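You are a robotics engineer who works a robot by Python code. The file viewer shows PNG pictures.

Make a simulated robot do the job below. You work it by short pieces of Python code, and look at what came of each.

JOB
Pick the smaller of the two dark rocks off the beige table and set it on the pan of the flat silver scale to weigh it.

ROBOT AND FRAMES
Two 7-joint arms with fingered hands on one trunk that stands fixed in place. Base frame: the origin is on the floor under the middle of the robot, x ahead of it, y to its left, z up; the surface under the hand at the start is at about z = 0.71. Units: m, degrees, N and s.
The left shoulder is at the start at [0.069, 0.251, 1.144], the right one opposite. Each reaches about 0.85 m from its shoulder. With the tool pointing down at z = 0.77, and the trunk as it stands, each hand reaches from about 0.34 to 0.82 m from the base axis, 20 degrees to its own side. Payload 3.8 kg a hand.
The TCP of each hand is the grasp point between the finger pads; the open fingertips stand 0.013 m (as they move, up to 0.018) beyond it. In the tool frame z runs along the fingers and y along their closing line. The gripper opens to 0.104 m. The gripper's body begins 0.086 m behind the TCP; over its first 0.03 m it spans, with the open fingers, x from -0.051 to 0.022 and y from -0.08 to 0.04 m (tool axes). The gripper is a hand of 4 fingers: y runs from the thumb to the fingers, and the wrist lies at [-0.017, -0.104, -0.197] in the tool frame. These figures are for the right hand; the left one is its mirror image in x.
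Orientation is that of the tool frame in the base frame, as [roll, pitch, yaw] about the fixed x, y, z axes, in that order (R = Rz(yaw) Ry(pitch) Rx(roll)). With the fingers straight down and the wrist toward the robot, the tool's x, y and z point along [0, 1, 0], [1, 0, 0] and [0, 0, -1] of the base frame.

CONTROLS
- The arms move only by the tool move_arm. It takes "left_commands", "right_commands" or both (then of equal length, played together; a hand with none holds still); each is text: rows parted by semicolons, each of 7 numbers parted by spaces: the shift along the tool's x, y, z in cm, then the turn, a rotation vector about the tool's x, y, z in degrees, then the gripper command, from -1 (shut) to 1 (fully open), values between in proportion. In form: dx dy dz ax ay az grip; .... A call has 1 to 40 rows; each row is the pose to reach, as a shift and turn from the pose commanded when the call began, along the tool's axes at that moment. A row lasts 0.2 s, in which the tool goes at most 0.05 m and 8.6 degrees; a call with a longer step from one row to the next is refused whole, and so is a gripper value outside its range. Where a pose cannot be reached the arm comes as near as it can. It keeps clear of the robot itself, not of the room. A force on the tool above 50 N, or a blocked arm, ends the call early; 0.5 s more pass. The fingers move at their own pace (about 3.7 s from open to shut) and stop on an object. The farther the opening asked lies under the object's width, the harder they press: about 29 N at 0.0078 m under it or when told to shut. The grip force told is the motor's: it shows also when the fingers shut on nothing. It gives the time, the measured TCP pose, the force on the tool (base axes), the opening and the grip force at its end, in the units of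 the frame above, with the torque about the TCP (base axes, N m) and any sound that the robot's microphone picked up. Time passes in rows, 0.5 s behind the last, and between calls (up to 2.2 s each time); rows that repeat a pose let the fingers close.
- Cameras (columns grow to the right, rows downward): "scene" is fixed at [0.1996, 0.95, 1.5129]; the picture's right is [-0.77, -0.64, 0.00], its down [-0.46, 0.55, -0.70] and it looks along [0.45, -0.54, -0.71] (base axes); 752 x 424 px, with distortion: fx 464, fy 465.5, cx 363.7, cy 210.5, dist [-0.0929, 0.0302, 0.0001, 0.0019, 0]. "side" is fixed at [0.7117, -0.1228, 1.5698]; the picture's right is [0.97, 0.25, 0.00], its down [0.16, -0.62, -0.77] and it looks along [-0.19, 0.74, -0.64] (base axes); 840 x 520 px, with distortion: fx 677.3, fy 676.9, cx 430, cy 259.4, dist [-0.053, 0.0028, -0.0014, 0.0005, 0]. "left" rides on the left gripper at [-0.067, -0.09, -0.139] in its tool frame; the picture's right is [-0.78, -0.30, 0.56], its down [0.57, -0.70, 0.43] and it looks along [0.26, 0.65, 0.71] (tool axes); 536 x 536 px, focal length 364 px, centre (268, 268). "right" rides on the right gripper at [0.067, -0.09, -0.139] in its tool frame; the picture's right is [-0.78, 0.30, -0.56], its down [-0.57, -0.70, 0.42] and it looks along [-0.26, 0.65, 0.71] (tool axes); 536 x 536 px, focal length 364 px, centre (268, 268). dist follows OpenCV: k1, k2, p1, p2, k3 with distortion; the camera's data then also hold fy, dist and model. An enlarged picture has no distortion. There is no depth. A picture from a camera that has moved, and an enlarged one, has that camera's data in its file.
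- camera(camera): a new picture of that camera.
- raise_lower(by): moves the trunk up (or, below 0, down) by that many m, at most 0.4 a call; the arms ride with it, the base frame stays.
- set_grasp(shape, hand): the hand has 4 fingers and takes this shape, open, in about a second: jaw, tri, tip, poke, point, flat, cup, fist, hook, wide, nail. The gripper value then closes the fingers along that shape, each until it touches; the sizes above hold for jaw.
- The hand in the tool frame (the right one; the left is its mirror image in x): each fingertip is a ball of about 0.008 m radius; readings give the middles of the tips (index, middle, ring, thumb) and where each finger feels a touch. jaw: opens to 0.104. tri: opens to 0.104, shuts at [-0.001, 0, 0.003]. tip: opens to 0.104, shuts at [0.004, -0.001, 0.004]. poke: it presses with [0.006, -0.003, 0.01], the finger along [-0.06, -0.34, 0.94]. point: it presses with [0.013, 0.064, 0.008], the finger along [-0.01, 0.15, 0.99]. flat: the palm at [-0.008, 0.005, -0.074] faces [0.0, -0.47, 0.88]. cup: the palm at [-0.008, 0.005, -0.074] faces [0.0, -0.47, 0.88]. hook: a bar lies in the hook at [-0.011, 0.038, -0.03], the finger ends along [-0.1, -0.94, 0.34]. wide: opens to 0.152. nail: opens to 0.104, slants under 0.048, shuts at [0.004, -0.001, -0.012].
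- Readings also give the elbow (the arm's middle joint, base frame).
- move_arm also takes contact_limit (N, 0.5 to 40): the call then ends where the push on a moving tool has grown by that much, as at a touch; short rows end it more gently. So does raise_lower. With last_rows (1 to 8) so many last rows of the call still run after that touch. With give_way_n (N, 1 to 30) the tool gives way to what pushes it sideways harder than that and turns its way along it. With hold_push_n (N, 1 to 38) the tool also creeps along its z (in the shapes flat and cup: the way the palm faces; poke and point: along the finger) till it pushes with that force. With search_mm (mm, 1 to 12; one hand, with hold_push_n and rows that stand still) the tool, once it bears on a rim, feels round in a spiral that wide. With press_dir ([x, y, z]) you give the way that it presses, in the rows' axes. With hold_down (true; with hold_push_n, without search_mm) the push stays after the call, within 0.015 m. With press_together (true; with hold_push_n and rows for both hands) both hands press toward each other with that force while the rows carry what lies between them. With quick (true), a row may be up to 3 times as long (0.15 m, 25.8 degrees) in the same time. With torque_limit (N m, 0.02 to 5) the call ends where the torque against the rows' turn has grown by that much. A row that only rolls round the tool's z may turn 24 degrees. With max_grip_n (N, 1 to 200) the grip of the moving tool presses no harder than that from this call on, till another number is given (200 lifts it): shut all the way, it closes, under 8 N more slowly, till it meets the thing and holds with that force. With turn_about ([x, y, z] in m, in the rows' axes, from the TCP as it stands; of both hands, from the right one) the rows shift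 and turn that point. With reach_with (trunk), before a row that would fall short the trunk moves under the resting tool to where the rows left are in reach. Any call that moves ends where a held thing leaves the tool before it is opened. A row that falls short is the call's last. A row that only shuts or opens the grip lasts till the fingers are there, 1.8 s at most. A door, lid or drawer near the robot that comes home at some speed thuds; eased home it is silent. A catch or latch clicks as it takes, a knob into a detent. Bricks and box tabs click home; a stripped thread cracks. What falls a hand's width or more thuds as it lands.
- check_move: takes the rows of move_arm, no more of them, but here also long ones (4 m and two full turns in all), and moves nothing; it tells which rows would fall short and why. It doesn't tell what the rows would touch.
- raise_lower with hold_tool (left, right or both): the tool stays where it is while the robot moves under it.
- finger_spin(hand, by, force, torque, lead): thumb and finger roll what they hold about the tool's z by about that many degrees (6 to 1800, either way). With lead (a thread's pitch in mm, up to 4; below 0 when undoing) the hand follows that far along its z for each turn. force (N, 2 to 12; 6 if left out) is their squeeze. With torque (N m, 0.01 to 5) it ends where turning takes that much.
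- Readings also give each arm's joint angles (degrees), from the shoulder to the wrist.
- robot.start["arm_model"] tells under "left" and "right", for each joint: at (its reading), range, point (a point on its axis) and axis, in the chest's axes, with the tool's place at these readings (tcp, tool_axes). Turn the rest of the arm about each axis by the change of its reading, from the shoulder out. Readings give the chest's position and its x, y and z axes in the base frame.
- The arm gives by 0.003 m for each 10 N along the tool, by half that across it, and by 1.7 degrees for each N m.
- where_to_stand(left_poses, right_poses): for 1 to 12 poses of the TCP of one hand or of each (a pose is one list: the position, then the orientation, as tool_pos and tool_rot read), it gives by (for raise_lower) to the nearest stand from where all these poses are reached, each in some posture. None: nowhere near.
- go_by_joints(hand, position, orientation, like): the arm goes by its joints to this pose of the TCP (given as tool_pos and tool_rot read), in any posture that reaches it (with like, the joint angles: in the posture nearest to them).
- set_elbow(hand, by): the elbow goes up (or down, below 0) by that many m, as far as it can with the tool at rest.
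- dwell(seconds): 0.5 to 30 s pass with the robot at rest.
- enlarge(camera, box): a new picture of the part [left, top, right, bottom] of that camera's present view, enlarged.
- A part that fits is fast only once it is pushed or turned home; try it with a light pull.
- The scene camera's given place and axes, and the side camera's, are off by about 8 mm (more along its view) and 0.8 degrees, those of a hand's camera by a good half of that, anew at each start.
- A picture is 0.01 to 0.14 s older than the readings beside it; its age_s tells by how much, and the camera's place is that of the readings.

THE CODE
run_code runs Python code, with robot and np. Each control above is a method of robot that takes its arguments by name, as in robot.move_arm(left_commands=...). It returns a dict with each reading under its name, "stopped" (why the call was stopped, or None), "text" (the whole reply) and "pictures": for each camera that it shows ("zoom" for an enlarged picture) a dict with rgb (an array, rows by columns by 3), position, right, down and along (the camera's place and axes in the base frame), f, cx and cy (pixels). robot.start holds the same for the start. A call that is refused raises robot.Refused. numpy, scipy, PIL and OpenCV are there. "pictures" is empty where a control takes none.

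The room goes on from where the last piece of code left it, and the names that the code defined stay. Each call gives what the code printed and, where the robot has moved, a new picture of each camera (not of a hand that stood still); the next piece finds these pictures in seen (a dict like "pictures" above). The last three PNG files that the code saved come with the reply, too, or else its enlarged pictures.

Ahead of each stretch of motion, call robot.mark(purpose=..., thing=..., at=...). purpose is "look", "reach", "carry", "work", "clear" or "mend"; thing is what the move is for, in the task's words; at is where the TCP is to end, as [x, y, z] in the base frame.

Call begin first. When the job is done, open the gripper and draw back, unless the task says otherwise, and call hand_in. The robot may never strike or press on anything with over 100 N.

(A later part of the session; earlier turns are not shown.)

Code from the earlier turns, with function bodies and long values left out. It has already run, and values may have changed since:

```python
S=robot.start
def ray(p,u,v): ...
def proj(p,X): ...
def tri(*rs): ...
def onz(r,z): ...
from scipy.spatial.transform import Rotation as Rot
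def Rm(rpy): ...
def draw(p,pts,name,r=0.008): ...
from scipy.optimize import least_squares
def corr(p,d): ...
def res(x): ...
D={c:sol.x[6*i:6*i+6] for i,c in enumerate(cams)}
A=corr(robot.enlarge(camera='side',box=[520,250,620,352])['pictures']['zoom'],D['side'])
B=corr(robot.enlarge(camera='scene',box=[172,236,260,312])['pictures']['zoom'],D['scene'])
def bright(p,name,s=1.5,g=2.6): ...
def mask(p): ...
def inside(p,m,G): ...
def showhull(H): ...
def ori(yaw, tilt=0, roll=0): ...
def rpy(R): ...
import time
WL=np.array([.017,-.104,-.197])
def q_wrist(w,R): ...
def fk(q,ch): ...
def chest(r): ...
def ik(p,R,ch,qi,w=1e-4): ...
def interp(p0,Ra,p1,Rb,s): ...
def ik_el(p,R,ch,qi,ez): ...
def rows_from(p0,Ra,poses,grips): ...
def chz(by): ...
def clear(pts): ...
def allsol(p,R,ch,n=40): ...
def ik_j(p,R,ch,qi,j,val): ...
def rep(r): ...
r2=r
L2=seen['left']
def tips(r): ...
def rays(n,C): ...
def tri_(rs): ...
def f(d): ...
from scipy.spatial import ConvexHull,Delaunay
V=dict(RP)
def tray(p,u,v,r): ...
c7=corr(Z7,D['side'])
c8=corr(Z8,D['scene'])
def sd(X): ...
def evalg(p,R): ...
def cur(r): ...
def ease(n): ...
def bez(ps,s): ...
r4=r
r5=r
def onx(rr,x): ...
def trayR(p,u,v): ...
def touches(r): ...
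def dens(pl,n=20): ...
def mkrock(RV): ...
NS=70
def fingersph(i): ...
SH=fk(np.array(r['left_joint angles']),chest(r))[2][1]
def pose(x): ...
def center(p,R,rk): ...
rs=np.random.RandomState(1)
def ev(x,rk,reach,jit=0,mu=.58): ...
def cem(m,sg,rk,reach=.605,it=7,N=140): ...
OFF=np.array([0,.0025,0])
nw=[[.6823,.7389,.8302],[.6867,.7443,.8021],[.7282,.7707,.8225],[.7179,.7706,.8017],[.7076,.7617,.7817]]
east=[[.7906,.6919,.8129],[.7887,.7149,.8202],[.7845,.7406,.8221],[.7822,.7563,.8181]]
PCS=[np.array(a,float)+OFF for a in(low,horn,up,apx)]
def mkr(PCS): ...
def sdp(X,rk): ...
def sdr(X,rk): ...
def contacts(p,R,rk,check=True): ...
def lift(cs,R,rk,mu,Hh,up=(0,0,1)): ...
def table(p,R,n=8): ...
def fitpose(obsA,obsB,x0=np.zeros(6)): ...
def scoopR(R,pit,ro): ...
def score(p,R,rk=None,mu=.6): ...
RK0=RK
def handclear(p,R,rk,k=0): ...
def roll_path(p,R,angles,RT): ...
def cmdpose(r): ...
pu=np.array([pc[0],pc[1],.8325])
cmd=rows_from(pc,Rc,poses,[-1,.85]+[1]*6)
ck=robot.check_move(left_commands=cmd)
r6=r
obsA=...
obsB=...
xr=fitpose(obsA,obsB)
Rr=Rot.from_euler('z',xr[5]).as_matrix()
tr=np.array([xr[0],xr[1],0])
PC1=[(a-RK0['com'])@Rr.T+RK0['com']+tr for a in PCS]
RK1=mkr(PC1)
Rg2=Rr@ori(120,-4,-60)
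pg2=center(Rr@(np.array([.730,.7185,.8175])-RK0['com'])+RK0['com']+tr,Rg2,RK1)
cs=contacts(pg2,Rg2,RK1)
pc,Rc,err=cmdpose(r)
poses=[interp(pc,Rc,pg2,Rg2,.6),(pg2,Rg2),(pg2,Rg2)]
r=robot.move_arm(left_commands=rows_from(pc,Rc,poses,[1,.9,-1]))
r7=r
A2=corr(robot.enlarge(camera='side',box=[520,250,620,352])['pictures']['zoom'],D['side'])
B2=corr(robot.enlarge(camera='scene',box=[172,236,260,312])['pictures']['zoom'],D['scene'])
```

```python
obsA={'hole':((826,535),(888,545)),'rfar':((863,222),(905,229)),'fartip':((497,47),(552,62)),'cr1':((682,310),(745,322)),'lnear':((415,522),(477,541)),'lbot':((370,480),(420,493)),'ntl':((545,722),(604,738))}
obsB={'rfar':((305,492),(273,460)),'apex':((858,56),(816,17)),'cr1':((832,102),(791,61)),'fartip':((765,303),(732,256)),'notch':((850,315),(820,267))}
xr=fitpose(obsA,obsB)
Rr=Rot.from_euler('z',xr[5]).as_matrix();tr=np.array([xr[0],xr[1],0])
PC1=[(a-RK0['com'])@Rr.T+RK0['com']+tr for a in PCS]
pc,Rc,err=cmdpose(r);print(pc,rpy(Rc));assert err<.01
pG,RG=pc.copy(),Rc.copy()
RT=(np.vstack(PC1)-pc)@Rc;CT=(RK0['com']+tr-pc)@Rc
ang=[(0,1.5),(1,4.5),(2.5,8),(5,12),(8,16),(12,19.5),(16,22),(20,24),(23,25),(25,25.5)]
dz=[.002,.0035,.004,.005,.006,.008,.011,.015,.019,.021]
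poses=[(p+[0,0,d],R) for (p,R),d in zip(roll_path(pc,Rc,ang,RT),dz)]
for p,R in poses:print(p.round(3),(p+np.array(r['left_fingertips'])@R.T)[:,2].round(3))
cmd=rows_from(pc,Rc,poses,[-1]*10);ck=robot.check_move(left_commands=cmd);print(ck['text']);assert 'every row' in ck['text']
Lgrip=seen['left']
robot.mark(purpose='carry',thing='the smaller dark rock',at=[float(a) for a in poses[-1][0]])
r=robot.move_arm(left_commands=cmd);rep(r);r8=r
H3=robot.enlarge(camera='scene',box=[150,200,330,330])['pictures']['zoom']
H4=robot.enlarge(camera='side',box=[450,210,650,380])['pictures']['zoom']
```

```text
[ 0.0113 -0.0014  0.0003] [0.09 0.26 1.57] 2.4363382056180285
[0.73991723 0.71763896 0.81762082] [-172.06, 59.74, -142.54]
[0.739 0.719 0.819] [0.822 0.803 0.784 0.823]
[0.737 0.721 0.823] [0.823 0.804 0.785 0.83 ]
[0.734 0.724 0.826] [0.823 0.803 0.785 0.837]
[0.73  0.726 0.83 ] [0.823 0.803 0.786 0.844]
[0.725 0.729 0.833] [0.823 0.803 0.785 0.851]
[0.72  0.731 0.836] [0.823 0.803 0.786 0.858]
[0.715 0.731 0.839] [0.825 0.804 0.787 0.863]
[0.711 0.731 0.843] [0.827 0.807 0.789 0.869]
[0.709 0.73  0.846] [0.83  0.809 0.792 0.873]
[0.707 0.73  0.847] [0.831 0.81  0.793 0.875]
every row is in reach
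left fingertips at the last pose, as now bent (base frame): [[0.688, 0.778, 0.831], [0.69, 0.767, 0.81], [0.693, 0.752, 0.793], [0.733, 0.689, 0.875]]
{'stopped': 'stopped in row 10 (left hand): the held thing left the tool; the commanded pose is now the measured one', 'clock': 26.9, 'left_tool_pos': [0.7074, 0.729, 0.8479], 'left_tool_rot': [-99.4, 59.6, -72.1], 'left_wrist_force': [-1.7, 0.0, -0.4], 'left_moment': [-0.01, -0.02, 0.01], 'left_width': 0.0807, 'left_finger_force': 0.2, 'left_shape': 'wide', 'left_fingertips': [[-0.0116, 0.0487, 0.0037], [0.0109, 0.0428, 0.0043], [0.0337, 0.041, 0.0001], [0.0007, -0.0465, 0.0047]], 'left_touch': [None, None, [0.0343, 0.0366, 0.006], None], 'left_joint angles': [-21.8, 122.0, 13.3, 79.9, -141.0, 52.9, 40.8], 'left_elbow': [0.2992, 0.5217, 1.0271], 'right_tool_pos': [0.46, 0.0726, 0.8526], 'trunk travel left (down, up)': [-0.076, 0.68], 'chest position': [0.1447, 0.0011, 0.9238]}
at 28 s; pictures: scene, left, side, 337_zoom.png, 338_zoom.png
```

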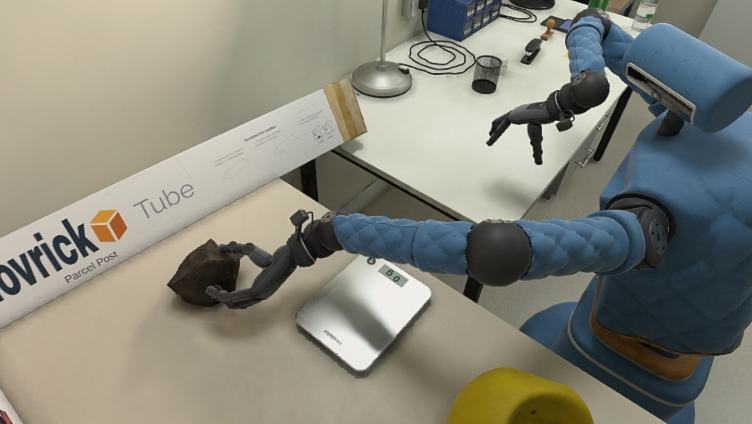

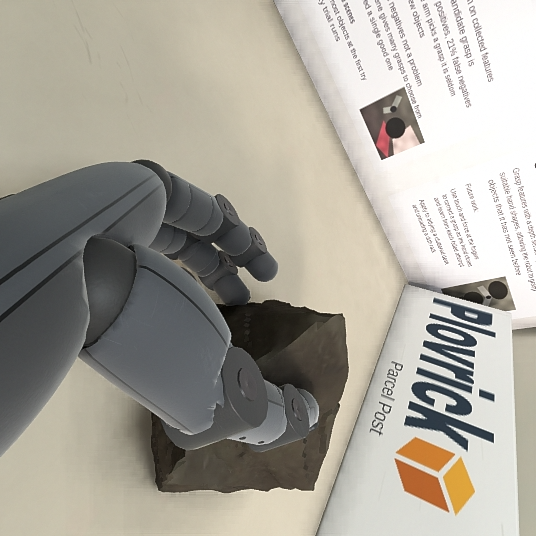

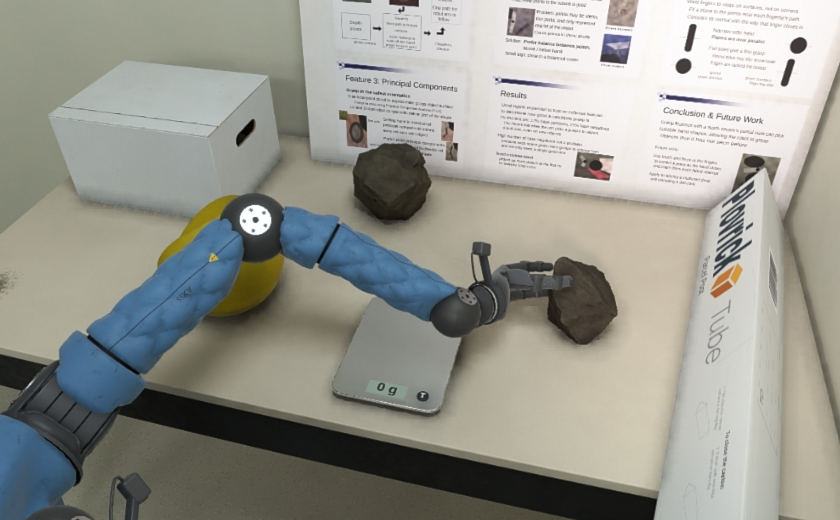

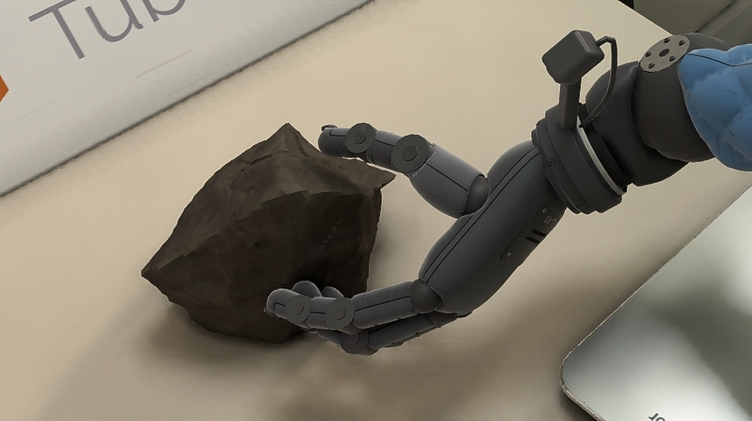

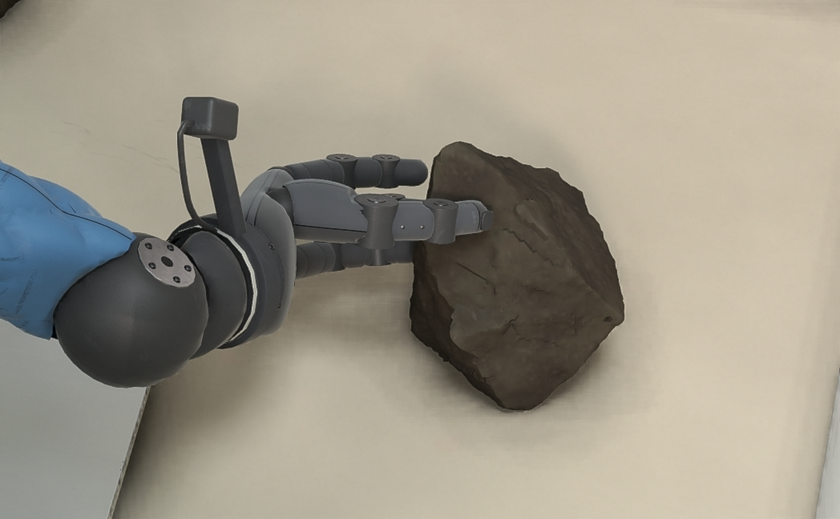

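```python
print(r['text'])
A3=corr(robot.enlarge(camera='side',box=[500,240,630,355])['pictures']['zoom'],D['side'])
B3=corr(robot.enlarge(camera='scene',box=[160,232,290,316])['pictures']['zoom'],D['scene'])
C3=robot.enlarge(camera='left',box=[90,160,430,500])['pictures']['zoom']
_=bright(A3,'a.png',1.5,2.3);_=bright(B3,'b.png',2,3);_=bright(C3,'c.png',2,2.8)
```

```text
clock: 26.9
left_tool_pos: [0.7074, 0.729, 0.8479]
left_tool_rot: [-99.4, 59.6, -72.1]
left_wrist_force: [-1.7, 0.0, -0.4]
left_moment: [-0.01, -0.02, 0.01]
left_width: 0.0807
left_finger_force: 0.2
left_shape: wide
left_fingertips: [[-0.0116, 0.0487, 0.0037], [0.0109, 0.0428, 0.0043], [0.0337, 0.041, 0.0001], [0.0007, -0.0465, 0.0047]]
left_touch: [-, -, [0.0343, 0.0366, 0.006], -]
left_joint angles: [-21.8, 122.0, 13.3, 79.9, -141.0, 52.9, 40.8]
left_elbow: [0.2992, 0.5217, 1.0271]
right_tool_pos: [0.46, 0.0726, 0.8526]
right_tool_rot: [179.9, -0.2, 90.2]
right_wrist_force: [-0.7, 0.1, 0.3]
right_moment: [0.01, 0.02, -0.02]
right_width: 0.1036
right_finger_force: 0.0
right_shape: jaw
right_fingertips: [[0.0109, 0.0584, 0.0033], [-0.0105, 0.0593, 0.0042], [-0.0349, 0.0593, 0.0], [-0.0003, -0.0599, 0.0009]]
right_joint angles: [135.6, 1.2, -81.8, 115.1, -99.2, 102.6, -68.0]
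right_elbow: [0.452, -0.2284, 1.0523]
left joints allow a turn about the tool's z of: [80.0, -300.0]
trunk travel left (down, up): [-0.076, 0.68]
chest position: [0.1447, 0.0011, 0.9238]
chest axes: [[0.9264, -0.0006, -0.3767], [-0.0001, 1.0, -0.0019], [0.3767, 0.0018, 0.9263]]
stopped in row 10 (left hand): the held thing left the tool; the commanded pose is now the measured one
at 28 s; pictures: a.png, b.png, c.png
```

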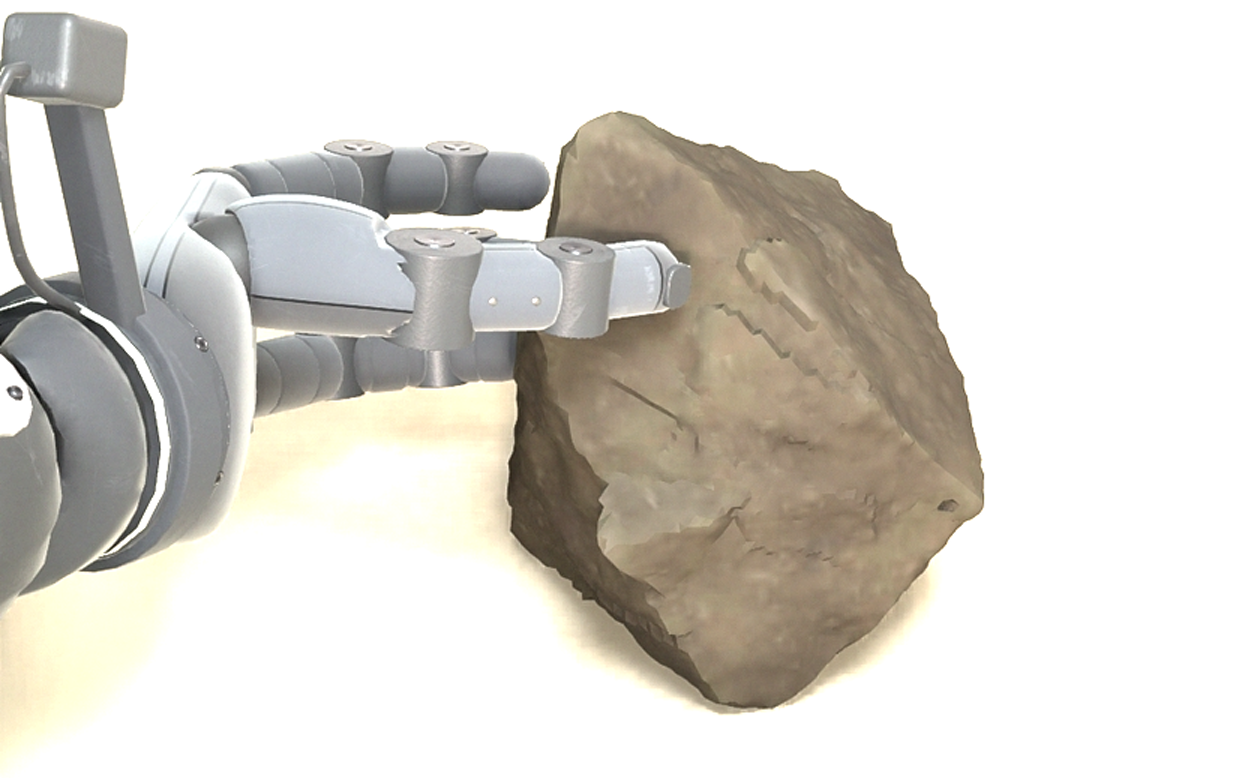

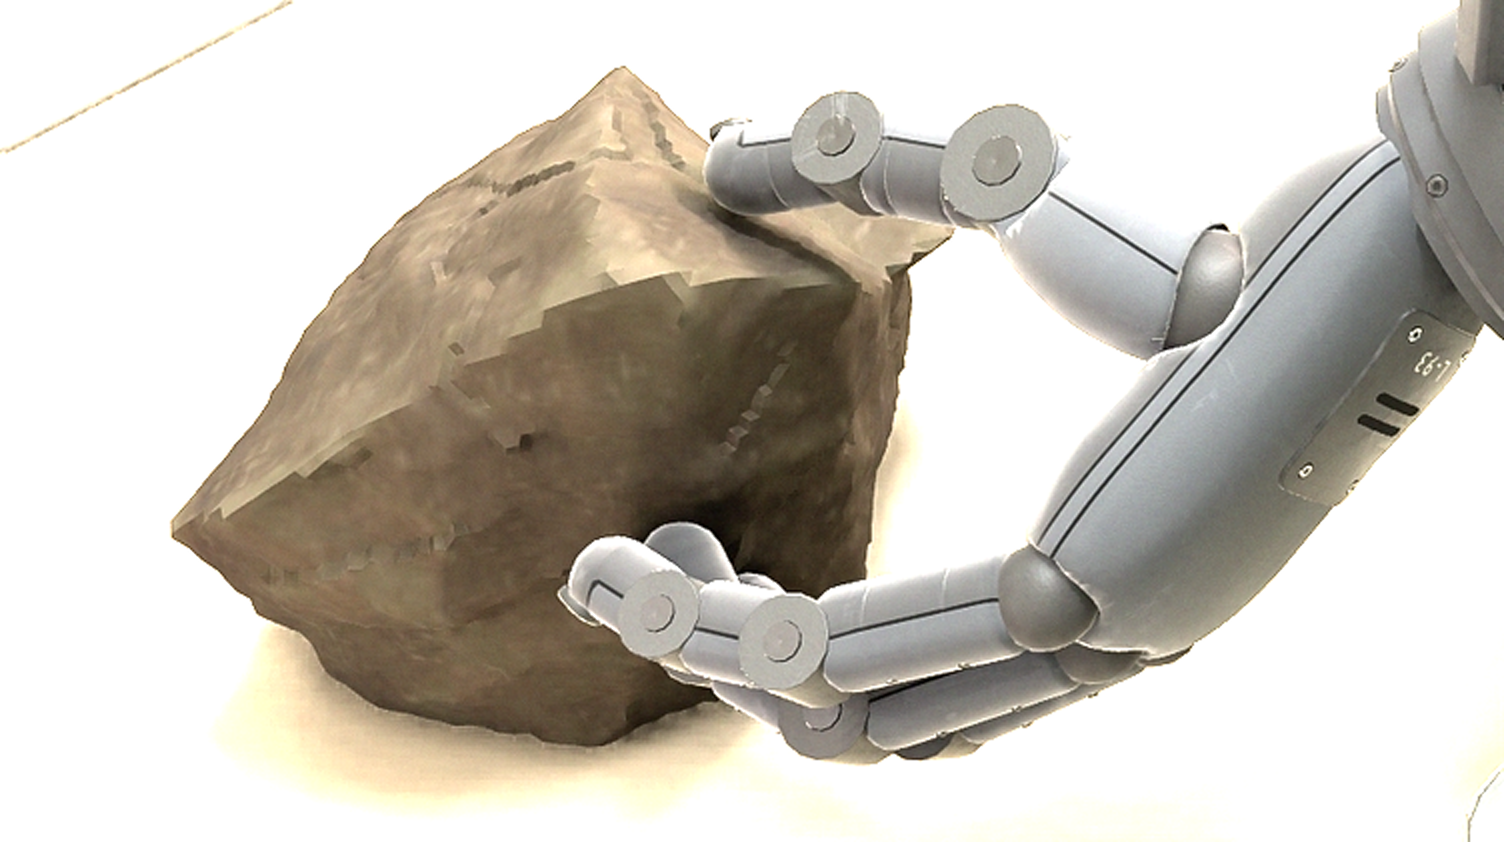

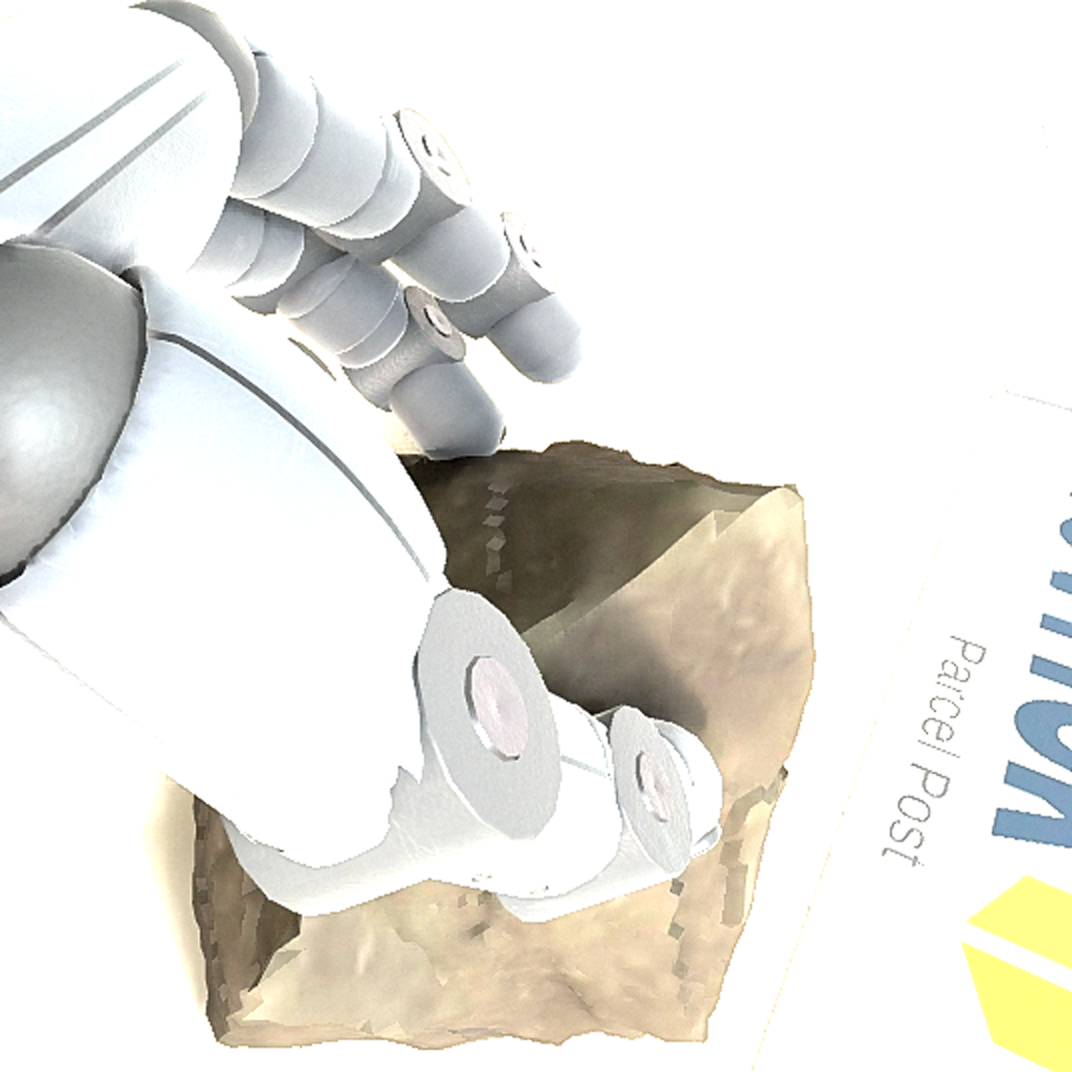

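```python
A0={'hole':(826,535),'rfar':(863,222),'fartip':(497,47),'cr1':(682,310),'cr2':(658,208),'lnear':(415,522),'lbot':(370,480),'ntl':(545,722),'crack':(455,340),'n':(575,503),'rnear':(872,543),'cr3':(583,275)}
B0={'rfar':(305,492),'apex':(858,56),'cr1':(832,102),'fartip':(765,303),'notch':(850,315),'lbot':(1037,690),'b1':(735,797),'patch':(890,493),'lnear':(1197,283)}
def fitpose2(obs,x0=np.zeros(6)):
    def f(x):
        Rr=Rot.from_rotvec(x[3:]).as_matrix();o=[]
        for cam,s,ob,ref in obs:
            for k,uv in ob.items():
                X=V[k]
                if ref:
                    c0,s0,o0=ref
                    if k in o0:oo,d=ray(c0,o0[k][0]/s0,o0[k][1]/s0);X=oo+d*((X-oo)@d)
                o+=list(proj(cam,(X-RK0['com'])@Rr.T+RK0['com']+x[:3])[0]*s-uv)
        return o
    s=least_squares(f,x0,x_scale=.01);print(s.x[:3].round(4),np.degrees(s.x[3:]).round(2),np.abs(s.fun).max());return s.x
xr=fitpose2([(A3,1.5,{'hole':(949,506),'rfar':(891,226),'fartip':(616,114),'cr1':(815,325),'lnear':(599,543),'crack':(611,378),'lbot':(508,490)},(A,1.5,A0)),
(B3,2,{'rfar':(172,528),'apex':(621,68),'fartip':(621,275),'notch':(690,275),'patch':(735,437)},(B,2,B0))])
print('idx PIP cap',tri(tray(A3,359/1.5,147/1.5,r),tray(B3,783/2,638/2,r),tray(C3,436/2,157/2,r)),'DIP',tri(tray(A3,457/1.5,147/1.5,r),tray(B3,659/2,611/2,r),tray(C3,530/2,247/2,r)))
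print('idx K',tri(tray(B3,1047/2,597/2,r),tray(c7,437,114,S)),'tip',tri(tray(A3,520/1.5,181/1.5,r),tray(B3,612/2,578/2,r),tray(C3,545/2,345/2,r)))
print('th j2',tri(tray(A3,434/1.5,241/1.5,r),tray(B3,997/2,159/2,r),tray(C3,498/2,707/2,r)),'j3',tri(tray(A3,574/1.5,247/1.5,r),tray(B3,836/2,134/2,r),tray(C3,654/2,785/2,r)),'base',tri(tray(A3,235/1.5,262/1.5,r),tray(B3,1205/2,290/2,r)))
print('mid PIP',onx(tray(B3,822/2,713/2,r),.002),'DIP',tri(tray(A3,468/1.5,232/1.5,r),tray(C3,438/2,320/2,r)))
print('ring DIP',onx(tray(A3,437/1.5,360/1.5,r),.034))
for nm,rr,ob in(('r5',r5,[(668,388),(552,420),(683,585),(585,583),(810,660),(685,688)]),('r6',r6,[(757,562),(630,648),(860,710),(715,785),(985,755),(860,835)]),('r7',r7,[(752,450),(637,508),(826,625),(706,648),(955,668)])):
    print(nm,rr['left_fingertips'])
    for uv,x in zip(ob,(-.0235,-.0215,.001,.002,.025,.026)):print('   ',onx(tray(B,uv[0]/2,uv[1]/2,rr),x))
print('ring jaw',onx(tray(c8,187,183,S),.043),onx(tray(c8,163,226,S),.042))
print('thumb wide',tri(tray(A,566/1.5,383/1.5,r6),tray(L2,252,385,r2)),tri(tray(A,697/1.5,497/1.5,r6),tray(L2,313,470,r2)),onx(tray(L2,252,385,r2),-.018),onx(tray(L2,313,470,r2),-.013))
```

```text
[0.017  0.0092 0.0002] [ 0.48  0.24 10.73] 13.101790712736033
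idx PIP cap (array([-0.021 ,  0.0444, -0.0376]), [0.003, 0.0013, 0.0037]) DIP (array([-0.0195,  0.0438, -0.0121]), [0.0031, 0.0014, 0.0039])
idx K (array([-0.0108,  0.0287, -0.0783]), [0.0007, 0.0007]) tip (array([-0.0097,  0.0394,  0.0035]), [0.002, 0.0014, 0.0029])
th j2 (array([-0.0133, -0.0442, -0.0515]), [0.0015, 0.0018, 0.0026]) j3 (array([-0.0096, -0.0447, -0.0175]), [0.0015, 0.0018, 0.0026]) base (array([-0.0076, -0.0292, -0.0934]), [0.0004, 0.0004])
mid PIP [ 0.002   0.0546 -0.036 ] DIP (array([0.0078, 0.0624, 0.0008]), [0.0009, 0.0009])
ring DIP [ 0.034   0.0326 -0.02  ]
r5 [[-0.0119, 0.0516, 0.0053], [0.0111, 0.055, 0.0037], [0.0338, 0.0524, 0.001], [0.0017, -0.0491, 0.0035]]
    [-0.0235  0.0419 -0.04  ]
    [-0.0215  0.0475 -0.0114]
    [ 0.001   0.0611 -0.0402]
    [ 0.002   0.0612 -0.0113]
    [ 0.025   0.0553 -0.0438]
    [ 0.026   0.0621 -0.0153]
r6 [[-0.0148, 0.084, -0.0144], [0.011, 0.0845, -0.0123], [0.0373, 0.0827, -0.0173], [0.0, -0.0843, -0.0152]]
    [-0.0235  0.0619 -0.0513]
    [-0.0215  0.0738 -0.0272]
    [ 0.001   0.0746 -0.0585]
    [ 0.002   0.085  -0.0303]
    [ 0.025   0.0686 -0.0609]
    [ 0.026   0.0808 -0.038 ]
r7 [[-0.0119, 0.0525, 0.005], [0.011, 0.054, 0.0043], [0.0343, 0.0499, 0.0014], [-0.0005, -0.0554, 0.0034]]
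    [-0.0235  0.0416 -0.0394]
    [-0.0215  0.047  -0.0134]
    [ 0.001   0.0601 -0.042 ]
    [ 0.002   0.0595 -0.0127]
    [ 0.025   0.0549 -0.0462]
ring jaw [ 0.043   0.0547 -0.0425] [ 0.042   0.0613 -0.0171]
thumb wide (array([-0.01  , -0.037 , -0.0416]), [0.0001, 0.0001]) (array([-0.008 , -0.0616, -0.0172]), [0.0005, 0.0005]) [-0.018  -0.0443 -0.0555] [-0.013  -0.0637 -0.0266]
at 28 s; pictures: none, as the robot has not moved
```

```python
print(robot.camera(camera='left').keys())
KN=[[-.0155,.030,-.081],[.009,.034,-.080],[.033,.028,-.081],[-.008,-.028,-.093]]
J_W=[[[-.015,.062,-.051],[-.015,.074,-.027],[-.0148,.083,-.015]],[[.01,.0746,-.0585],[.011,.085,-.030],[.011,.0845,-.0125]],[[.035,.0686,-.061],[.036,.081,-.036],[.037,.083,-.0175]],[[-.006,-.046,-.054],[-.003,-.069,-.027],[0,-.084,-.015]]]
J_J=[[[-.014,.046,-.038],[-.013,.054,-.013],[-.012,.0585,.003]],[[.01,.064,-.043],[.0105,.066,-.013],[.0106,.060,.004]],[[.034,.058,-.045],[.034,.065,-.017],[.034,.060,0]],[[-.006,-.042,-.049],[-.0036,-.0532,-.017],[0,-.0602,.0018]]]
J_M=[[[-.013,.039,-.035],[-.011,.037,-.010],[-.0095,.033,.005]],[[.01,.052,-.036],[.0105,.044,-.009],[.0106,.034,.005]],[[.033,.047,-.040],[.033,.043,-.013],[.032,.034,.001]],[[-.005,-.037,-.049],[-.003,-.036,-.015],[0,-.034,.004]]]
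RAD=[[.010,.0085,.0072,.0055]]*3+[[.013,.010,.0075,.006]]
def fingersph(i):
    Js=np.vstack([np.linspace(J_W[i],J_J[i],30)[:-1],np.linspace(J_J[i],J_M[i],NS-29)]);R_=RAD[i]
    out=[np.vstack([np.linspace(KN[i],J[0],12)[:-1],np.linspace(J[0],J[1],20)[:-1],np.linspace(J[1],J[2],16)]) for J in Js]
    return np.array(out),np.r_[np.linspace(R_[0],R_[1],12)[:-1],np.linspace(R_[1],R_[2],20)[:-1],np.linspace(R_[2],R_[3],16)]
FS=[fingersph(i) for i in range(4)];RK=RK0
def to0(rr,t,yaw):
    p,R=cur(rr);Rz=Rot.from_euler('z',-yaw,degrees=True).as_matrix();return Rz@(p-RK0['com']-t)+RK0['com'],Rz@R
for rr,t_,yw in((r4,[0,0,0],0),(r5,[.0055,-.0006,0],-2.4),(r7,[.0113,-.0014,0],1.57)):
    p,R=to0(rr,t_,yw);cs=contacts(p,R,RK,False)
    for c in cs:print(c[0],c[1].round(3),c[2].round(2),int(c[3]),'tip y',FS[c[0]][0][c[4],-1,1].round(4),rr['left_fingertips'][c[0]][1],'touch',(p+R@rr['left_touch'][c[0]]).round(3))
    print([(mu,round(lift(cs,R,RK,mu,29),1)) for mu in(.4,.5,.55,.6,.7)])
MU=.57
def score(p,R,rk=None,mu=None):
    rk=rk or RK;cs=contacts(p,R,rk)
    return lift(cs,R,rk,MU,29) if cs else -1
def scan(rk,T):
    RES=[];t=time.time()
    while time.time()-t<T:
        x=[rs.uniform(-180,180),rs.uniform(-35,35),rs.uniform(-85,70),rs.uniform(-.03,.02),rs.uniform(-.02,.02)]
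        s,p=ev(x,rk,9)
        if s>0:RES.append([s,*x,*p])
    RES=np.array(RES);print(len(RES))
    for y in range(-180,180,20):
        for sg in(-1,1):
            m=RES[(RES[:,1]>=y)&(RES[:,1]<y+20)&(RES[:,3]*sg>0)]
            for b in m[np.argsort(-m[:,0])[:1]]:print(y,b.round(3))
    return RES
RES=scan(RK,110)
```

```text
dict_keys(['stopped', 'text', 'taken', 'pictures'])
0 [0.689 0.741 0.851] [ 0.51 -0.83 -0.22] 7 tip y 0.0619 0.0611 touch [0.728 0.774 0.822]
1 [0.718 0.773 0.802] [ 0.49 -0.86 -0.12] 45 tip y 0.0625 0.0631 touch [0.718 0.774 0.802]
2 [0.707 0.765 0.783] [ 0.65 -0.76 -0.09] 45 tip y 0.0574 0.058 touch [0.708 0.765 0.782]
3 [0.732 0.672 0.823] [-0.07  0.95 -0.29] 29 tip y -0.0569 -0.0531 touch [0.728 0.671 0.819]
[(0.4, 3.1), (0.5, 8.8), (0.55, 11.5), (0.6, 13.8), (0.7, 18.4)]
0 [0.717 0.76  0.844] [ 0.28 -0.9  -0.34] 36 tip y 0.0515 0.0516 touch [0.712 0.757 0.848]
1 [0.715 0.765 0.82 ] [ 0.52 -0.81 -0.26] 45 tip y 0.0548 0.055 touch [0.714 0.766 0.821]
2 [0.702 0.759 0.804] [ 0.65 -0.76 -0.02] 45 tip y 0.0528 0.0524 touch [0.703 0.759 0.802]
3 [0.742 0.676 0.833] [-0.13  0.96 -0.23] 43 tip y -0.0497 -0.0491 touch [0.744 0.676 0.83 ]
[(0.4, 2.8), (0.5, 8.4), (0.55, 11.0), (0.6, 13.3), (0.7, 18.0)]
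0 [0.686 0.74  0.845] [ 0.72 -0.65 -0.23] 10 tip y 0.0528 0.0525 touch [0.686 0.739 0.845]
1 [0.704 0.761 0.802] [ 0.63 -0.78  0.02] 45 tip y 0.0535 0.054 touch [0.703 0.761 0.801]
2 [0.694 0.752 0.786] [ 0.87 -0.42  0.25] 45 tip y 0.0503 0.0499 touch [0.695 0.75  0.784]
3 [0.74  0.675 0.831] [-0.16  0.96 -0.23] 30 tip y -0.0602 -0.0554 touch [0.75  0.677 0.821]
[(0.4, 3.1), (0.5, 10.0), (0.55, 13.0), (0.6, 15.7), (0.7, 20.8)]
3357
-180 [  21.085 -167.727   -0.121  -47.433    0.016   -0.008    0.743    0.708    0.802]
-180 [  12.69  -176.247   31.798   18.361   -0.02    -0.008    0.732    0.744    0.81 ]
-160 [  18.55  -156.389   21.839  -70.816   -0.013    0.003    0.736    0.733    0.818]
-160 [  10.845 -149.098   34.588   32.444   -0.016   -0.018    0.729    0.748    0.81 ]
-140 [  12.47  -126.815  -21.869   -9.704   -0.029   -0.005    0.707    0.735    0.816]
-140 [  16.295 -122.688  -25.107   41.817    0.007   -0.01     0.729    0.72     0.819]
-120 [   6.934 -112.18   -12.004   -6.345   -0.017   -0.       0.717    0.728    0.81 ]
-120 [  23.202 -103.244  -10.001   65.07    -0.015    0.003    0.73     0.724    0.793]
-100 [ 16.465 -84.88   11.763 -15.785  -0.004  -0.009   0.731   0.727   0.816]
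-100 [ 23.16  -93.531 -21.469  66.424   0.006  -0.007   0.729   0.718   0.815]
-80 [ 18.742 -66.876 -10.258 -48.729  -0.002   0.002   0.729   0.724   0.809]
-80 [ 22.998 -60.8    13.588   5.278   0.013   0.008   0.746   0.726   0.802]
-60 [ 26.213 -45.107  -8.982 -26.922  -0.024  -0.001   0.712   0.713   0.821]
-60 [ 21.257 -52.812  14.029  54.875  -0.011  -0.02    0.716   0.708   0.811]
-40 [ 22.    -32.42   14.526 -37.141  -0.013   0.015   0.72    0.708   0.802]
-40 [ 21.437 -39.476   1.233  41.95   -0.024   0.01    0.73    0.711   0.784]
-20 [ 23.553  -5.896   1.415 -75.027   0.006  -0.014   0.734   0.738   0.806]
-20 [24.094 -7.696 -8.092 66.71  -0.013  0.005  0.728  0.723  0.795]
0 [ 17.31    1.214  18.798 -63.472   0.014  -0.003   0.736   0.732   0.797]
0 [19.452  3.228 -6.531 59.934 -0.016 -0.001  0.722  0.713  0.796]
20 [ 13.908  28.962 -23.924  -6.45   -0.026  -0.013   0.755   0.707   0.82 ]
20 [ 17.17   39.433 -19.95   30.03   -0.002  -0.005   0.74    0.723   0.81 ]
40 [ 18.474  43.228   1.339 -68.965   0.     -0.005   0.734   0.731   0.81 ]
40 [ 23.677  54.935 -19.293  51.473  -0.004  -0.006   0.742   0.723   0.807]
60 [  7.572  60.805  -7.483 -11.843  -0.019   0.002   0.753   0.72    0.809]
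60 [ 23.861  63.243 -18.149  51.062  -0.004  -0.008   0.743   0.724   0.808]
80 [ 16.86   97.309   8.506 -35.629  -0.009  -0.019   0.73    0.718   0.828]
80 [ 18.187  82.484 -20.969  61.181  -0.001  -0.013   0.745   0.726   0.812]
100 [ 19.051 115.161   0.316 -78.675   0.001  -0.      0.738   0.711   0.807]
100 [ 19.611 115.764  16.228  54.866  -0.01   -0.012   0.751   0.722   0.804]
120 [ 14.443 133.887  -5.722 -80.805  -0.012  -0.004   0.732   0.721   0.821]
120 [ 16.356 135.128  13.661  48.819  -0.024  -0.      0.742   0.736   0.79 ]
140 [ 16.217 145.131  -4.849 -81.331  -0.025  -0.004   0.734   0.721   0.834]
140 [ 32.802 153.268 -14.055  61.189  -0.011  -0.      0.742   0.724   0.8  ]
160 [  8.53  175.699 -30.603 -10.904  -0.021  -0.006   0.725   0.743   0.815]
160 [ 45.114 160.802   2.123  56.084  -0.02    0.004   0.748   0.726   0.788]
at 28 s; pictures: none, as the robot has not moved
```

```python
def score(p,R,rk=None,mu=None):
    rk=rk or RK;cs=contacts(p,R,rk)
    if not cs:return -1
    cs2=contacts(p+rs.normal(0,.0015,3)+[0,0,.004],R,rk,False)
    return min(lift(c,R,rk,.55,29) for c in(cs,cs2))
OUT=[];t=time.time()
for m in([-8,-7,63,-.013,.004],[-35,0,50,-.02,.008],[158,-3,58,-.016,.002],[190,10,-60,.005,-.003],[-100,-14,64,-.005,0],[58,-18,50,-.004,-.007],[112,0,-78,0,-.002]):
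    OUT.append(cem(m,[10,8,8,.008,.007],RK,9,it=7,N=130))
print(time.time()-t)
```

```text
[-17.953  -1.507  51.667  -0.022  -0.   ] p [0.735 0.708 0.791] reach 0.557 score 11.6 [-0.   8.3 11.  16.3]
     0 [0.775 0.677 0.79 ] [-0.6   0.79  0.13] 28 29
     1 [0.79  0.686 0.809] [-0.76  0.61  0.22] 28 30
     2 [0.789 0.708 0.817] [-1.   -0.08 -0.01] 43 36
     3 [0.686 0.711 0.8  ] [0.99 0.16 0.03] 31 27
[-49.372  16.183  50.897  -0.013  -0.006] p [0.724 0.713 0.802] reach 0.598 score 20.1 [14.1 16.  17.  20.7]
     0 [0.755 0.674 0.805] [-0.25  0.94 -0.21] 45 37
     1 [0.767 0.681 0.825] [-0.2   0.97 -0.17] 45 27
     2 [0.767 0.693 0.839] [-0.73  0.15 -0.67] 45 36
     3 [0.686 0.742 0.795] [ 0.88 -0.41  0.23] 32 32
[161.245  -5.314  60.839  -0.018   0.002] p [0.75  0.724 0.792] reach 0.943 score 37.1 [16.5 24.7 31.2 38.6]
     0 [0.699 0.758 0.781] [ 0.66 -0.75 -0.07] 36 17
     1 [0.686 0.743 0.797] [ 0.96 -0.26  0.14] 45 17
     2 [0.683 0.743 0.824] [ 0.91 -0.4   0.05] 39 15
     3 [0.786 0.71  0.799] [-0.9  -0.04  0.44] 43 53
[198.479   7.111 -54.974   0.013  -0.009] p [0.742 0.711 0.802] reach 0.816 score 14.6 [ 3.3  5.4 11.9 16.2]
     0 [0.691 0.689 0.831] [ 0.59  0.79 -0.18] 30 14
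     1 [0.697 0.662 0.814] [ 0.82  0.09 -0.57] 20 27
     2 [0.703 0.68  0.782] [0.71 0.58 0.4 ] 45 47
     3 [0.79  0.704 0.816] [-0.98 -0.   -0.22] 21 28
[-96.082 -20.148  59.132  -0.001  -0.005] p [0.728 0.721 0.809] reach 0.684 score 19.0 [ 8.3 12.9 16.1 19.9]
     0 [0.717 0.666 0.78 ] [0.73 0.52 0.45] 45 20
     1 [0.728 0.665 0.794] [-0.26  0.95 -0.19] 45 28
     2 [0.738 0.673 0.819] [-0.22  0.96 -0.19] 45 53
     3 [0.724 0.768 0.831] [ 0.35 -0.87 -0.35] 35 26
[ 59.359 -21.717  52.688  -0.004  -0.011] p [0.746 0.723 0.809] reach 0.774 score 22.2 [-1.  11.2 19.1 23.6]
     0 [0.771 0.759 0.783] [-0.77 -0.2   0.6 ] 43 35
     1 [0.773 0.783 0.796] [-0.7  -0.32  0.64] 45 17
     2 [0.767 0.784 0.813] [ 0.14 -0.89 -0.44] 40 31
     3 [0.753 0.68  0.844] [-0.16  0.97 -0.2 ] 19 18
[120.154  -2.469 -65.73   -0.007  -0.016] p [0.724 0.715 0.821] reach 0.533 score 15.0 [10.  11.8 12.9 15. ]
     0 [0.686 0.741 0.842] [ 0.67 -0.71 -0.23] 17 32
     1 [0.699 0.757 0.807] [ 0.61 -0.79 -0.09] 45 38
     2 [0.692 0.749 0.79 ] [ 0.84 -0.42  0.33] 45 43
     3 [0.739 0.674 0.829] [-0.22  0.96 -0.14] 34 40
63.25890803337097
at 28 s; pictures: none, as the robot has not moved
```

```python
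ALL=np.vstack(PCS);hl=ConvexHull(ALL);c0=RK0['com']
def settle(n):
    n=n/np.linalg.norm(n)
    for k in range(1500):
        d=(ALL[hl.vertices]-c0);v=d[np.argmax(d@n)];g=v-(v@n)*n;n=n-(.01 if k<500 else .001)*g/np.linalg.norm(g);n/=np.linalg.norm(n)
    return n
ST=[]
for i in range(300):
    n=settle(rs.normal(size=3))
    for s_ in ST:
        if s_[0]@n>.99:s_[1]+=1;break
    else:ST.append([n,1])
ST.sort(key=lambda a:-a[1])
for n,k in ST:print(n.round(2),k,'com h',((ALL-c0)@n).max().round(4),'height',np.ptp(ALL@n).round(3))
for az in range(0,360,20):
    d=np.array([np.cos(np.radians(az)),np.sin(np.radians(az)),0])
    for a in range(10,90,5):
        n=settle(d*np.sin(np.radians(a))-np.array([0,0,1])*np.cos(np.radians(a)))
        if n[2]>-.95:print(az,'tips at',a,'->',n.round(2));break
```

```text
[0.64 0.05 0.76] 51 com h 0.045 height 0.108
[ 0.84  0.05 -0.54] 51 com h 0.0488 height 0.124
[-0.55  0.81  0.22] 37 com h 0.0475 height 0.113
[-0.    0.03 -1.  ] 36 com h 0.0472 height 0.122
[ 0.21 -0.96  0.19] 26 com h 0.0518 height 0.114
[-0.16 -0.73  0.67] 22 com h 0.0539 height 0.122
[-0.94 -0.31 -0.14] 21 com h 0.0518 height 0.119
[-0.87  0.42 -0.27] 13 com h 0.0517 height 0.117
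[-0.64  0.76  0.05] 13 com h 0.0478 height 0.113
[-1.    0.07 -0.06] 11 com h 0.0503 height 0.11
[-0.75 -0.51 -0.42] 10 com h 0.0551 height 0.126
[-0.13  0.88  0.45] 4 com h 0.0517 height 0.127
[ 0.02 -0.53  0.85] 3 com h 0.0563 height 0.121
[-0.97  0.22 -0.11] 2 com h 0.0507 height 0.115
0 tips at 30 -> [ 0.84  0.05 -0.54]
20 tips at 35 -> [ 0.84  0.11 -0.53]
40 tips at 35 -> [ 0.84  0.11 -0.53]
60 tips at 40 -> [ 0.84  0.11 -0.53]
80 tips at 50 -> [ 0.08  0.78 -0.62]
100 tips at 55 -> [-0.64  0.76  0.05]
120 tips at 50 -> [-0.64  0.76  0.05]
140 tips at 45 -> [-0.87  0.42 -0.27]
160 tips at 45 -> [-0.87  0.42 -0.27]
180 tips at 50 -> [-0.87  0.42 -0.27]
200 tips at 45 -> [-0.75 -0.51 -0.42]
220 tips at 40 -> [-0.75 -0.51 -0.42]
240 tips at 45 -> [-0.75 -0.51 -0.42]
260 tips at 55 -> [-0.75 -0.51 -0.42]
280 tips at 55 -> [ 0.21 -0.96  0.19]
300 tips at 40 -> [ 0.84  0.05 -0.54]
320 tips at 35 -> [ 0.84  0.05 -0.54]
340 tips at 30 -> [ 0.84  0.05 -0.54]
at 28 s; pictures: none, as the robot has not moved
```

```python
def tipped(n):
    n=np.array(n,float);n/=np.linalg.norm(n);ax=np.cross(n,[0,0,-1]);Rt=Rot.from_rotvec(ax/np.linalg.norm(ax)*np.arccos(-n[2])).as_matrix()
    P_=[(a-c0)@Rt.T+c0 for a in PCS];dz=.76-np.vstack(P_)[:,2].min();return [a+[0,0,dz] for a in P_],Rt
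def mkr2(P_,com):return dict(ps=[mkrock(a) for a in P_],com=np.array(com))
def scan2(rk,T,top=5):
    RES=[];t=time.time()
    while time.time()-t<T:
        x=[rs.uniform(-180,180),rs.uniform(-30,35),rs.uniform(-80,65),rs.uniform(-.025,.015),rs.uniform(-.02,.02)]
        s,p=ev(x,rk,9)
        if s>0:RES.append([s,*x,*p,np.linalg.norm(p+ori(*x[:3])@WL-SH)])
    RES=np.array(RES);RES=RES[np.argsort(-RES[:,0])];print(len(RES));print(RES[:top].round(3));print(' near');print(RES[RES[:,-1]<.68][:top].round(3));return RES
TP={}
for nm,n in(('W',[-1,.07,-.06]),('WNW',[-.87,.42,-.27]),('NW',[-.6,.79,.12]),('Eu',[.84,.05,-.54])):
    P_,Rt=tipped(n);rk=mkr2(P_,P_[0][0]-Rt@(PCS[0][0]-c0));print(nm,rk['com']);TP[nm]=(rk,P_,Rt,scan2(rk,45))
```

```text
W [0.73286407 0.72278881 0.81050591]
392
[[  22.955 -160.271    5.814  -72.745   -0.016   -0.013    0.736    0.716    0.83     0.808]
 [  20.742 -168.809    0.576  -46.23     0.008   -0.014    0.736    0.707    0.814    0.778]
 [  19.704 -114.729   22.939   54.246   -0.004   -0.009    0.724    0.727    0.813    0.83 ]
 [  18.921   52.845   24.694  -40.174    0.005   -0.008    0.728    0.73     0.815    0.571]
 [  18.744   66.404   17.764  -43.547    0.002   -0.005    0.729    0.727    0.814    0.555]]
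 near
[[ 18.921  52.845  24.694 -40.174   0.005  -0.008   0.728   0.73    0.815   0.571]
 [ 18.744  66.404  17.764 -43.547   0.002  -0.005   0.729   0.727   0.814   0.555]
 [ 17.608  -0.101   8.309 -12.808  -0.021  -0.011   0.729   0.705   0.825   0.679]
 [ 16.958  80.937  19.45  -51.399  -0.007   0.002   0.739   0.723   0.815   0.538]
 [ 16.85   75.076  19.617 -59.719  -0.009  -0.012   0.728   0.726   0.825   0.54 ]]
WNW [0.73286407 0.72278881 0.8117504 ]
308
[[ 23.364  56.334   4.143 -50.581  -0.008   0.006   0.742   0.72    0.815   0.603]
 [ 20.541  77.291 -13.417 -34.59   -0.023   0.005   0.755   0.724   0.819   0.636]
 [ 16.624  40.108  -0.254 -62.637  -0.003  -0.008   0.734   0.731   0.818   0.668]
 [ 16.389  44.256   2.687 -68.245   0.001  -0.005   0.735   0.733   0.813   0.656]
 [ 16.262  47.64   -6.919 -16.581   0.01   -0.002   0.724   0.728   0.811   0.656]]
 near
[[ 23.364  56.334   4.143 -50.581  -0.008   0.006   0.742   0.72    0.815   0.603]
 [ 20.541  77.291 -13.417 -34.59   -0.023   0.005   0.755   0.724   0.819   0.636]
 [ 16.624  40.108  -0.254 -62.637  -0.003  -0.008   0.734   0.731   0.818   0.668]
 [ 16.389  44.256   2.687 -68.245   0.001  -0.005   0.735   0.733   0.813   0.656]
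 [ 16.262  47.64   -6.919 -16.581   0.01   -0.002   0.724   0.728   0.811   0.656]]
NW [0.73286407 0.72278881 0.80800379]
462
[[ 21.557 -81.331   1.922 -70.365   0.003   0.005   0.728   0.732   0.803   0.963]
 [ 18.708 132.777   2.772  41.304  -0.007  -0.004   0.741   0.725   0.806   0.879]
 [ 17.817 -79.83  -14.383  50.438  -0.003  -0.011   0.722   0.721   0.813   0.657]
 [ 17.094 -85.644 -20.811  58.377  -0.004   0.001   0.731   0.731   0.807   0.663]
 [ 16.846 -88.79    2.929  41.283  -0.024  -0.004   0.712   0.721   0.796   0.723]]
 near
[[ 17.817 -79.83  -14.383  50.438  -0.003  -0.011   0.722   0.721   0.813   0.657]
 [ 17.094 -85.644 -20.811  58.377  -0.004   0.001   0.731   0.731   0.807   0.663]
 [ 16.402 -78.805  -4.295  47.589  -0.001  -0.02    0.718   0.719   0.821   0.672]
 [ 15.622  59.689  20.076   5.797  -0.011  -0.018   0.74    0.71    0.823   0.59 ]
 [ 15.392 -75.609 -16.344  55.971   0.004  -0.016   0.722   0.719   0.82    0.634]]
Eu [0.73286407 0.72278881 0.80906638]
583
[[  24.109  150.161  -23.643  -51.889   -0.02    -0.006    0.733    0.732    0.828    0.619]
 [  21.107  123.544    5.13   -79.366    0.002   -0.009    0.729    0.712    0.808    0.54 ]
 [  17.838  161.989    5.802  -72.196    0.007    0.001    0.738    0.72     0.801    0.674]
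 [  17.254  -15.382    1.719   42.219   -0.01    -0.002    0.723    0.716    0.803    0.57 ]
 [  16.841 -109.629  -26.536   41.508    0.006   -0.012    0.726    0.712    0.818    0.701]]
 near
[[ 24.109 150.161 -23.643 -51.889  -0.02   -0.006   0.733   0.732   0.828   0.619]
 [ 21.107 123.544   5.13  -79.366   0.002  -0.009   0.729   0.712   0.808   0.54 ]
 [ 17.838 161.989   5.802 -72.196   0.007   0.001   0.738   0.72    0.801   0.674]
 [ 17.254 -15.382   1.719  42.219  -0.01   -0.002   0.723   0.716   0.803   0.57 ]
 [ 16.832 -50.02  -21.732  20.459  -0.016  -0.003   0.72    0.713   0.806   0.68 ]]
at 28 s; pictures: none, as the robot has not moved
```

```python
low2=[V[k] for k in('rfar','lbot','rnear','n','ntl','nt','tri','lb2','b1','hole','ln')]+nw+east+[[.7857,.6831,.7959],[.773,.6736,.7874],[.7659,.6695,.7807],[.7519,.6636,.7648],[.748,.73,.761],[.725,.776,.768],[.752,.782,.774],[.74,.77,.763]]
PCSb=[np.array(low2,float)+OFF]+PCS[1:];RKb=mkr(PCSb);print(RKb['com'],RKb['vol'])
OUT=[];t=time.time()
for rk in(RK0,RKb):
    print('-----')
    for m in([-8,0,-68,0,-.008],[-30,5,-45,-.008,.005],[-45,-8,-35,-.015,0]):
        OUT.append(cem(m,[12,8,10,.008,.008],rk,9,it=7,N=130))
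for m in([158,-3,58,-.016,.002],[-8,-7,63,-.013,.004],[20,-5,-65,0,-.005]):OUT.append(cem(m,[12,8,10,.008,.008],RKb,9,it=7,N=130))
print(time.time()-t)
```

```text
[0.73204099 0.72246837 0.80875562] 0.000731187
-----
[-41.708  -2.68  -63.086  -0.01    0.003] p [0.731 0.715 0.816] reach 0.909 score 22.3 [15.6 16.4 18.4 21.6]
     0 [0.774 0.684 0.828] [-0.68  0.5  -0.54] 32 24
     1 [0.79  0.686 0.809] [-0.57  0.82  0.04] 35 20
     2 [0.778 0.691 0.787] [-0.71  0.18  0.68] 45 35
     3 [0.721 0.764 0.838] [ 0.41 -0.85 -0.32] 18 19
[-38.768   0.597 -48.75   -0.01    0.01 ] p [0.721 0.714 0.809] reach 0.871 score 22.0 [11.4 13.3 19.4 28.4]
     0 [0.771 0.683 0.831] [-0.67  0.43 -0.61] 28 13
     1 [0.79  0.686 0.81 ] [-0.48  0.81 -0.34] 37 11
     2 [0.781 0.695 0.789] [-0.75  0.02  0.66] 43 28
     3 [0.714 0.758 0.843] [ 0.51 -0.83 -0.23] 11 26
[-39.375  -5.342 -52.475  -0.014   0.007] p [0.722 0.713 0.815] reach 0.88 score 17.6 [11.9 14.9 20.  24.5]
     0 [0.772 0.684 0.83 ] [-0.64  0.55 -0.54] 28 16
     1 [0.79  0.686 0.809] [-0.61  0.77 -0.2 ] 35 11
     2 [0.781 0.695 0.789] [-0.71  0.07  0.7 ] 42 26
     3 [0.715 0.757 0.849] [ 0.36 -0.87 -0.34] 13 21
-----
[ -9.164  14.966 -63.671   0.008  -0.006] p [0.733 0.732 0.804] reach 0.839 score -0.0 [-0.  -0.   8.  13.5]
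     0 [0.783 0.716 0.825] [-0.68 -0.01 -0.74] 45 28
     1 [0.788 0.723 0.809] [-0.97 -0.08  0.24] 45 31
     2 [0.783 0.788 0.808] [-0.57 -0.64 -0.52] 6 28
     3 [0.688 0.748 0.8  ] [ 0.8  -0.57  0.17] 32 31
[-38.644  -7.109 -57.226  -0.014   0.007] p [0.724 0.713 0.817] reach 0.888 score 20.0 [10.9 18.8 20.6 26.7]
     0 [0.774 0.684 0.828] [-0.66  0.53 -0.53] 29 18
     1 [0.79  0.686 0.809] [-0.8   0.58  0.18] 34 13
     2 [0.774 0.693 0.785] [-0.65 -0.03  0.76] 45 32
     3 [0.715 0.758 0.848] [ 0.38 -0.88 -0.3 ] 15 18
[-39.487  -6.239 -52.712  -0.011   0.008] p [0.721 0.714 0.813] reach 0.881 score 23.5 [ 1.3 17.1 21.9 27.7]
     0 [0.774 0.684 0.828] [-0.6   0.62 -0.51] 28 14
     1 [0.79  0.686 0.809] [-0.77  0.6   0.21] 34 10
     2 [0.773 0.695 0.784] [-0.66  0.02  0.75] 45 33
     3 [0.716 0.758 0.848] [ 0.41 -0.85 -0.32] 13 19
[159.171  -3.91   61.639  -0.013   0.001] p [0.746 0.723 0.798] reach 0.942 score -0.0 [-0.  19.2 25.  33. ]
     0 [0.701 0.76  0.79 ] [ 0.67 -0.75 -0.  ] 31 19
     1 [0.686 0.746 0.806] [ 0.98 -0.19  0.1 ] 42 19
     2 [0.682 0.741 0.83 ] [ 0.95 -0.32  0.03] 40 18
     3 [0.787 0.702 0.802] [-0.93 -0.13  0.33] 45 45
[-47.21   15.735  51.089  -0.015  -0.008] p [0.722 0.71  0.803] reach 0.588 score 18.7 [14.6 16.6 17.9 21.1]
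     0 [0.753 0.674 0.805] [-0.29  0.95 -0.14] 45 41
     1 [0.767 0.68  0.824] [-0.17  0.97 -0.17] 45 30
     2 [0.766 0.691 0.84 ] [-0.71  0.18 -0.69] 45 36
     3 [0.686 0.74  0.794] [ 0.92 -0.35  0.19] 36 33
[-10.06   11.316 -62.011   0.     -0.007] p [0.731 0.729 0.811] reach 0.835 score 7.4 [-0.   5.7  7.2  9.8]
     0 [0.78  0.711 0.828] [-0.67  0.02 -0.74] 45 31
     1 [0.788 0.72  0.813] [-1.   -0.08  0.  ] 45 27
     2 [0.783 0.781 0.81 ] [-0.72 -0.22 -0.66] 8 41
     3 [0.685 0.745 0.81 ] [ 0.81 -0.58  0.01] 32 30
109.69681811332703
at 28 s; pictures: none, as the robot has not moved
```

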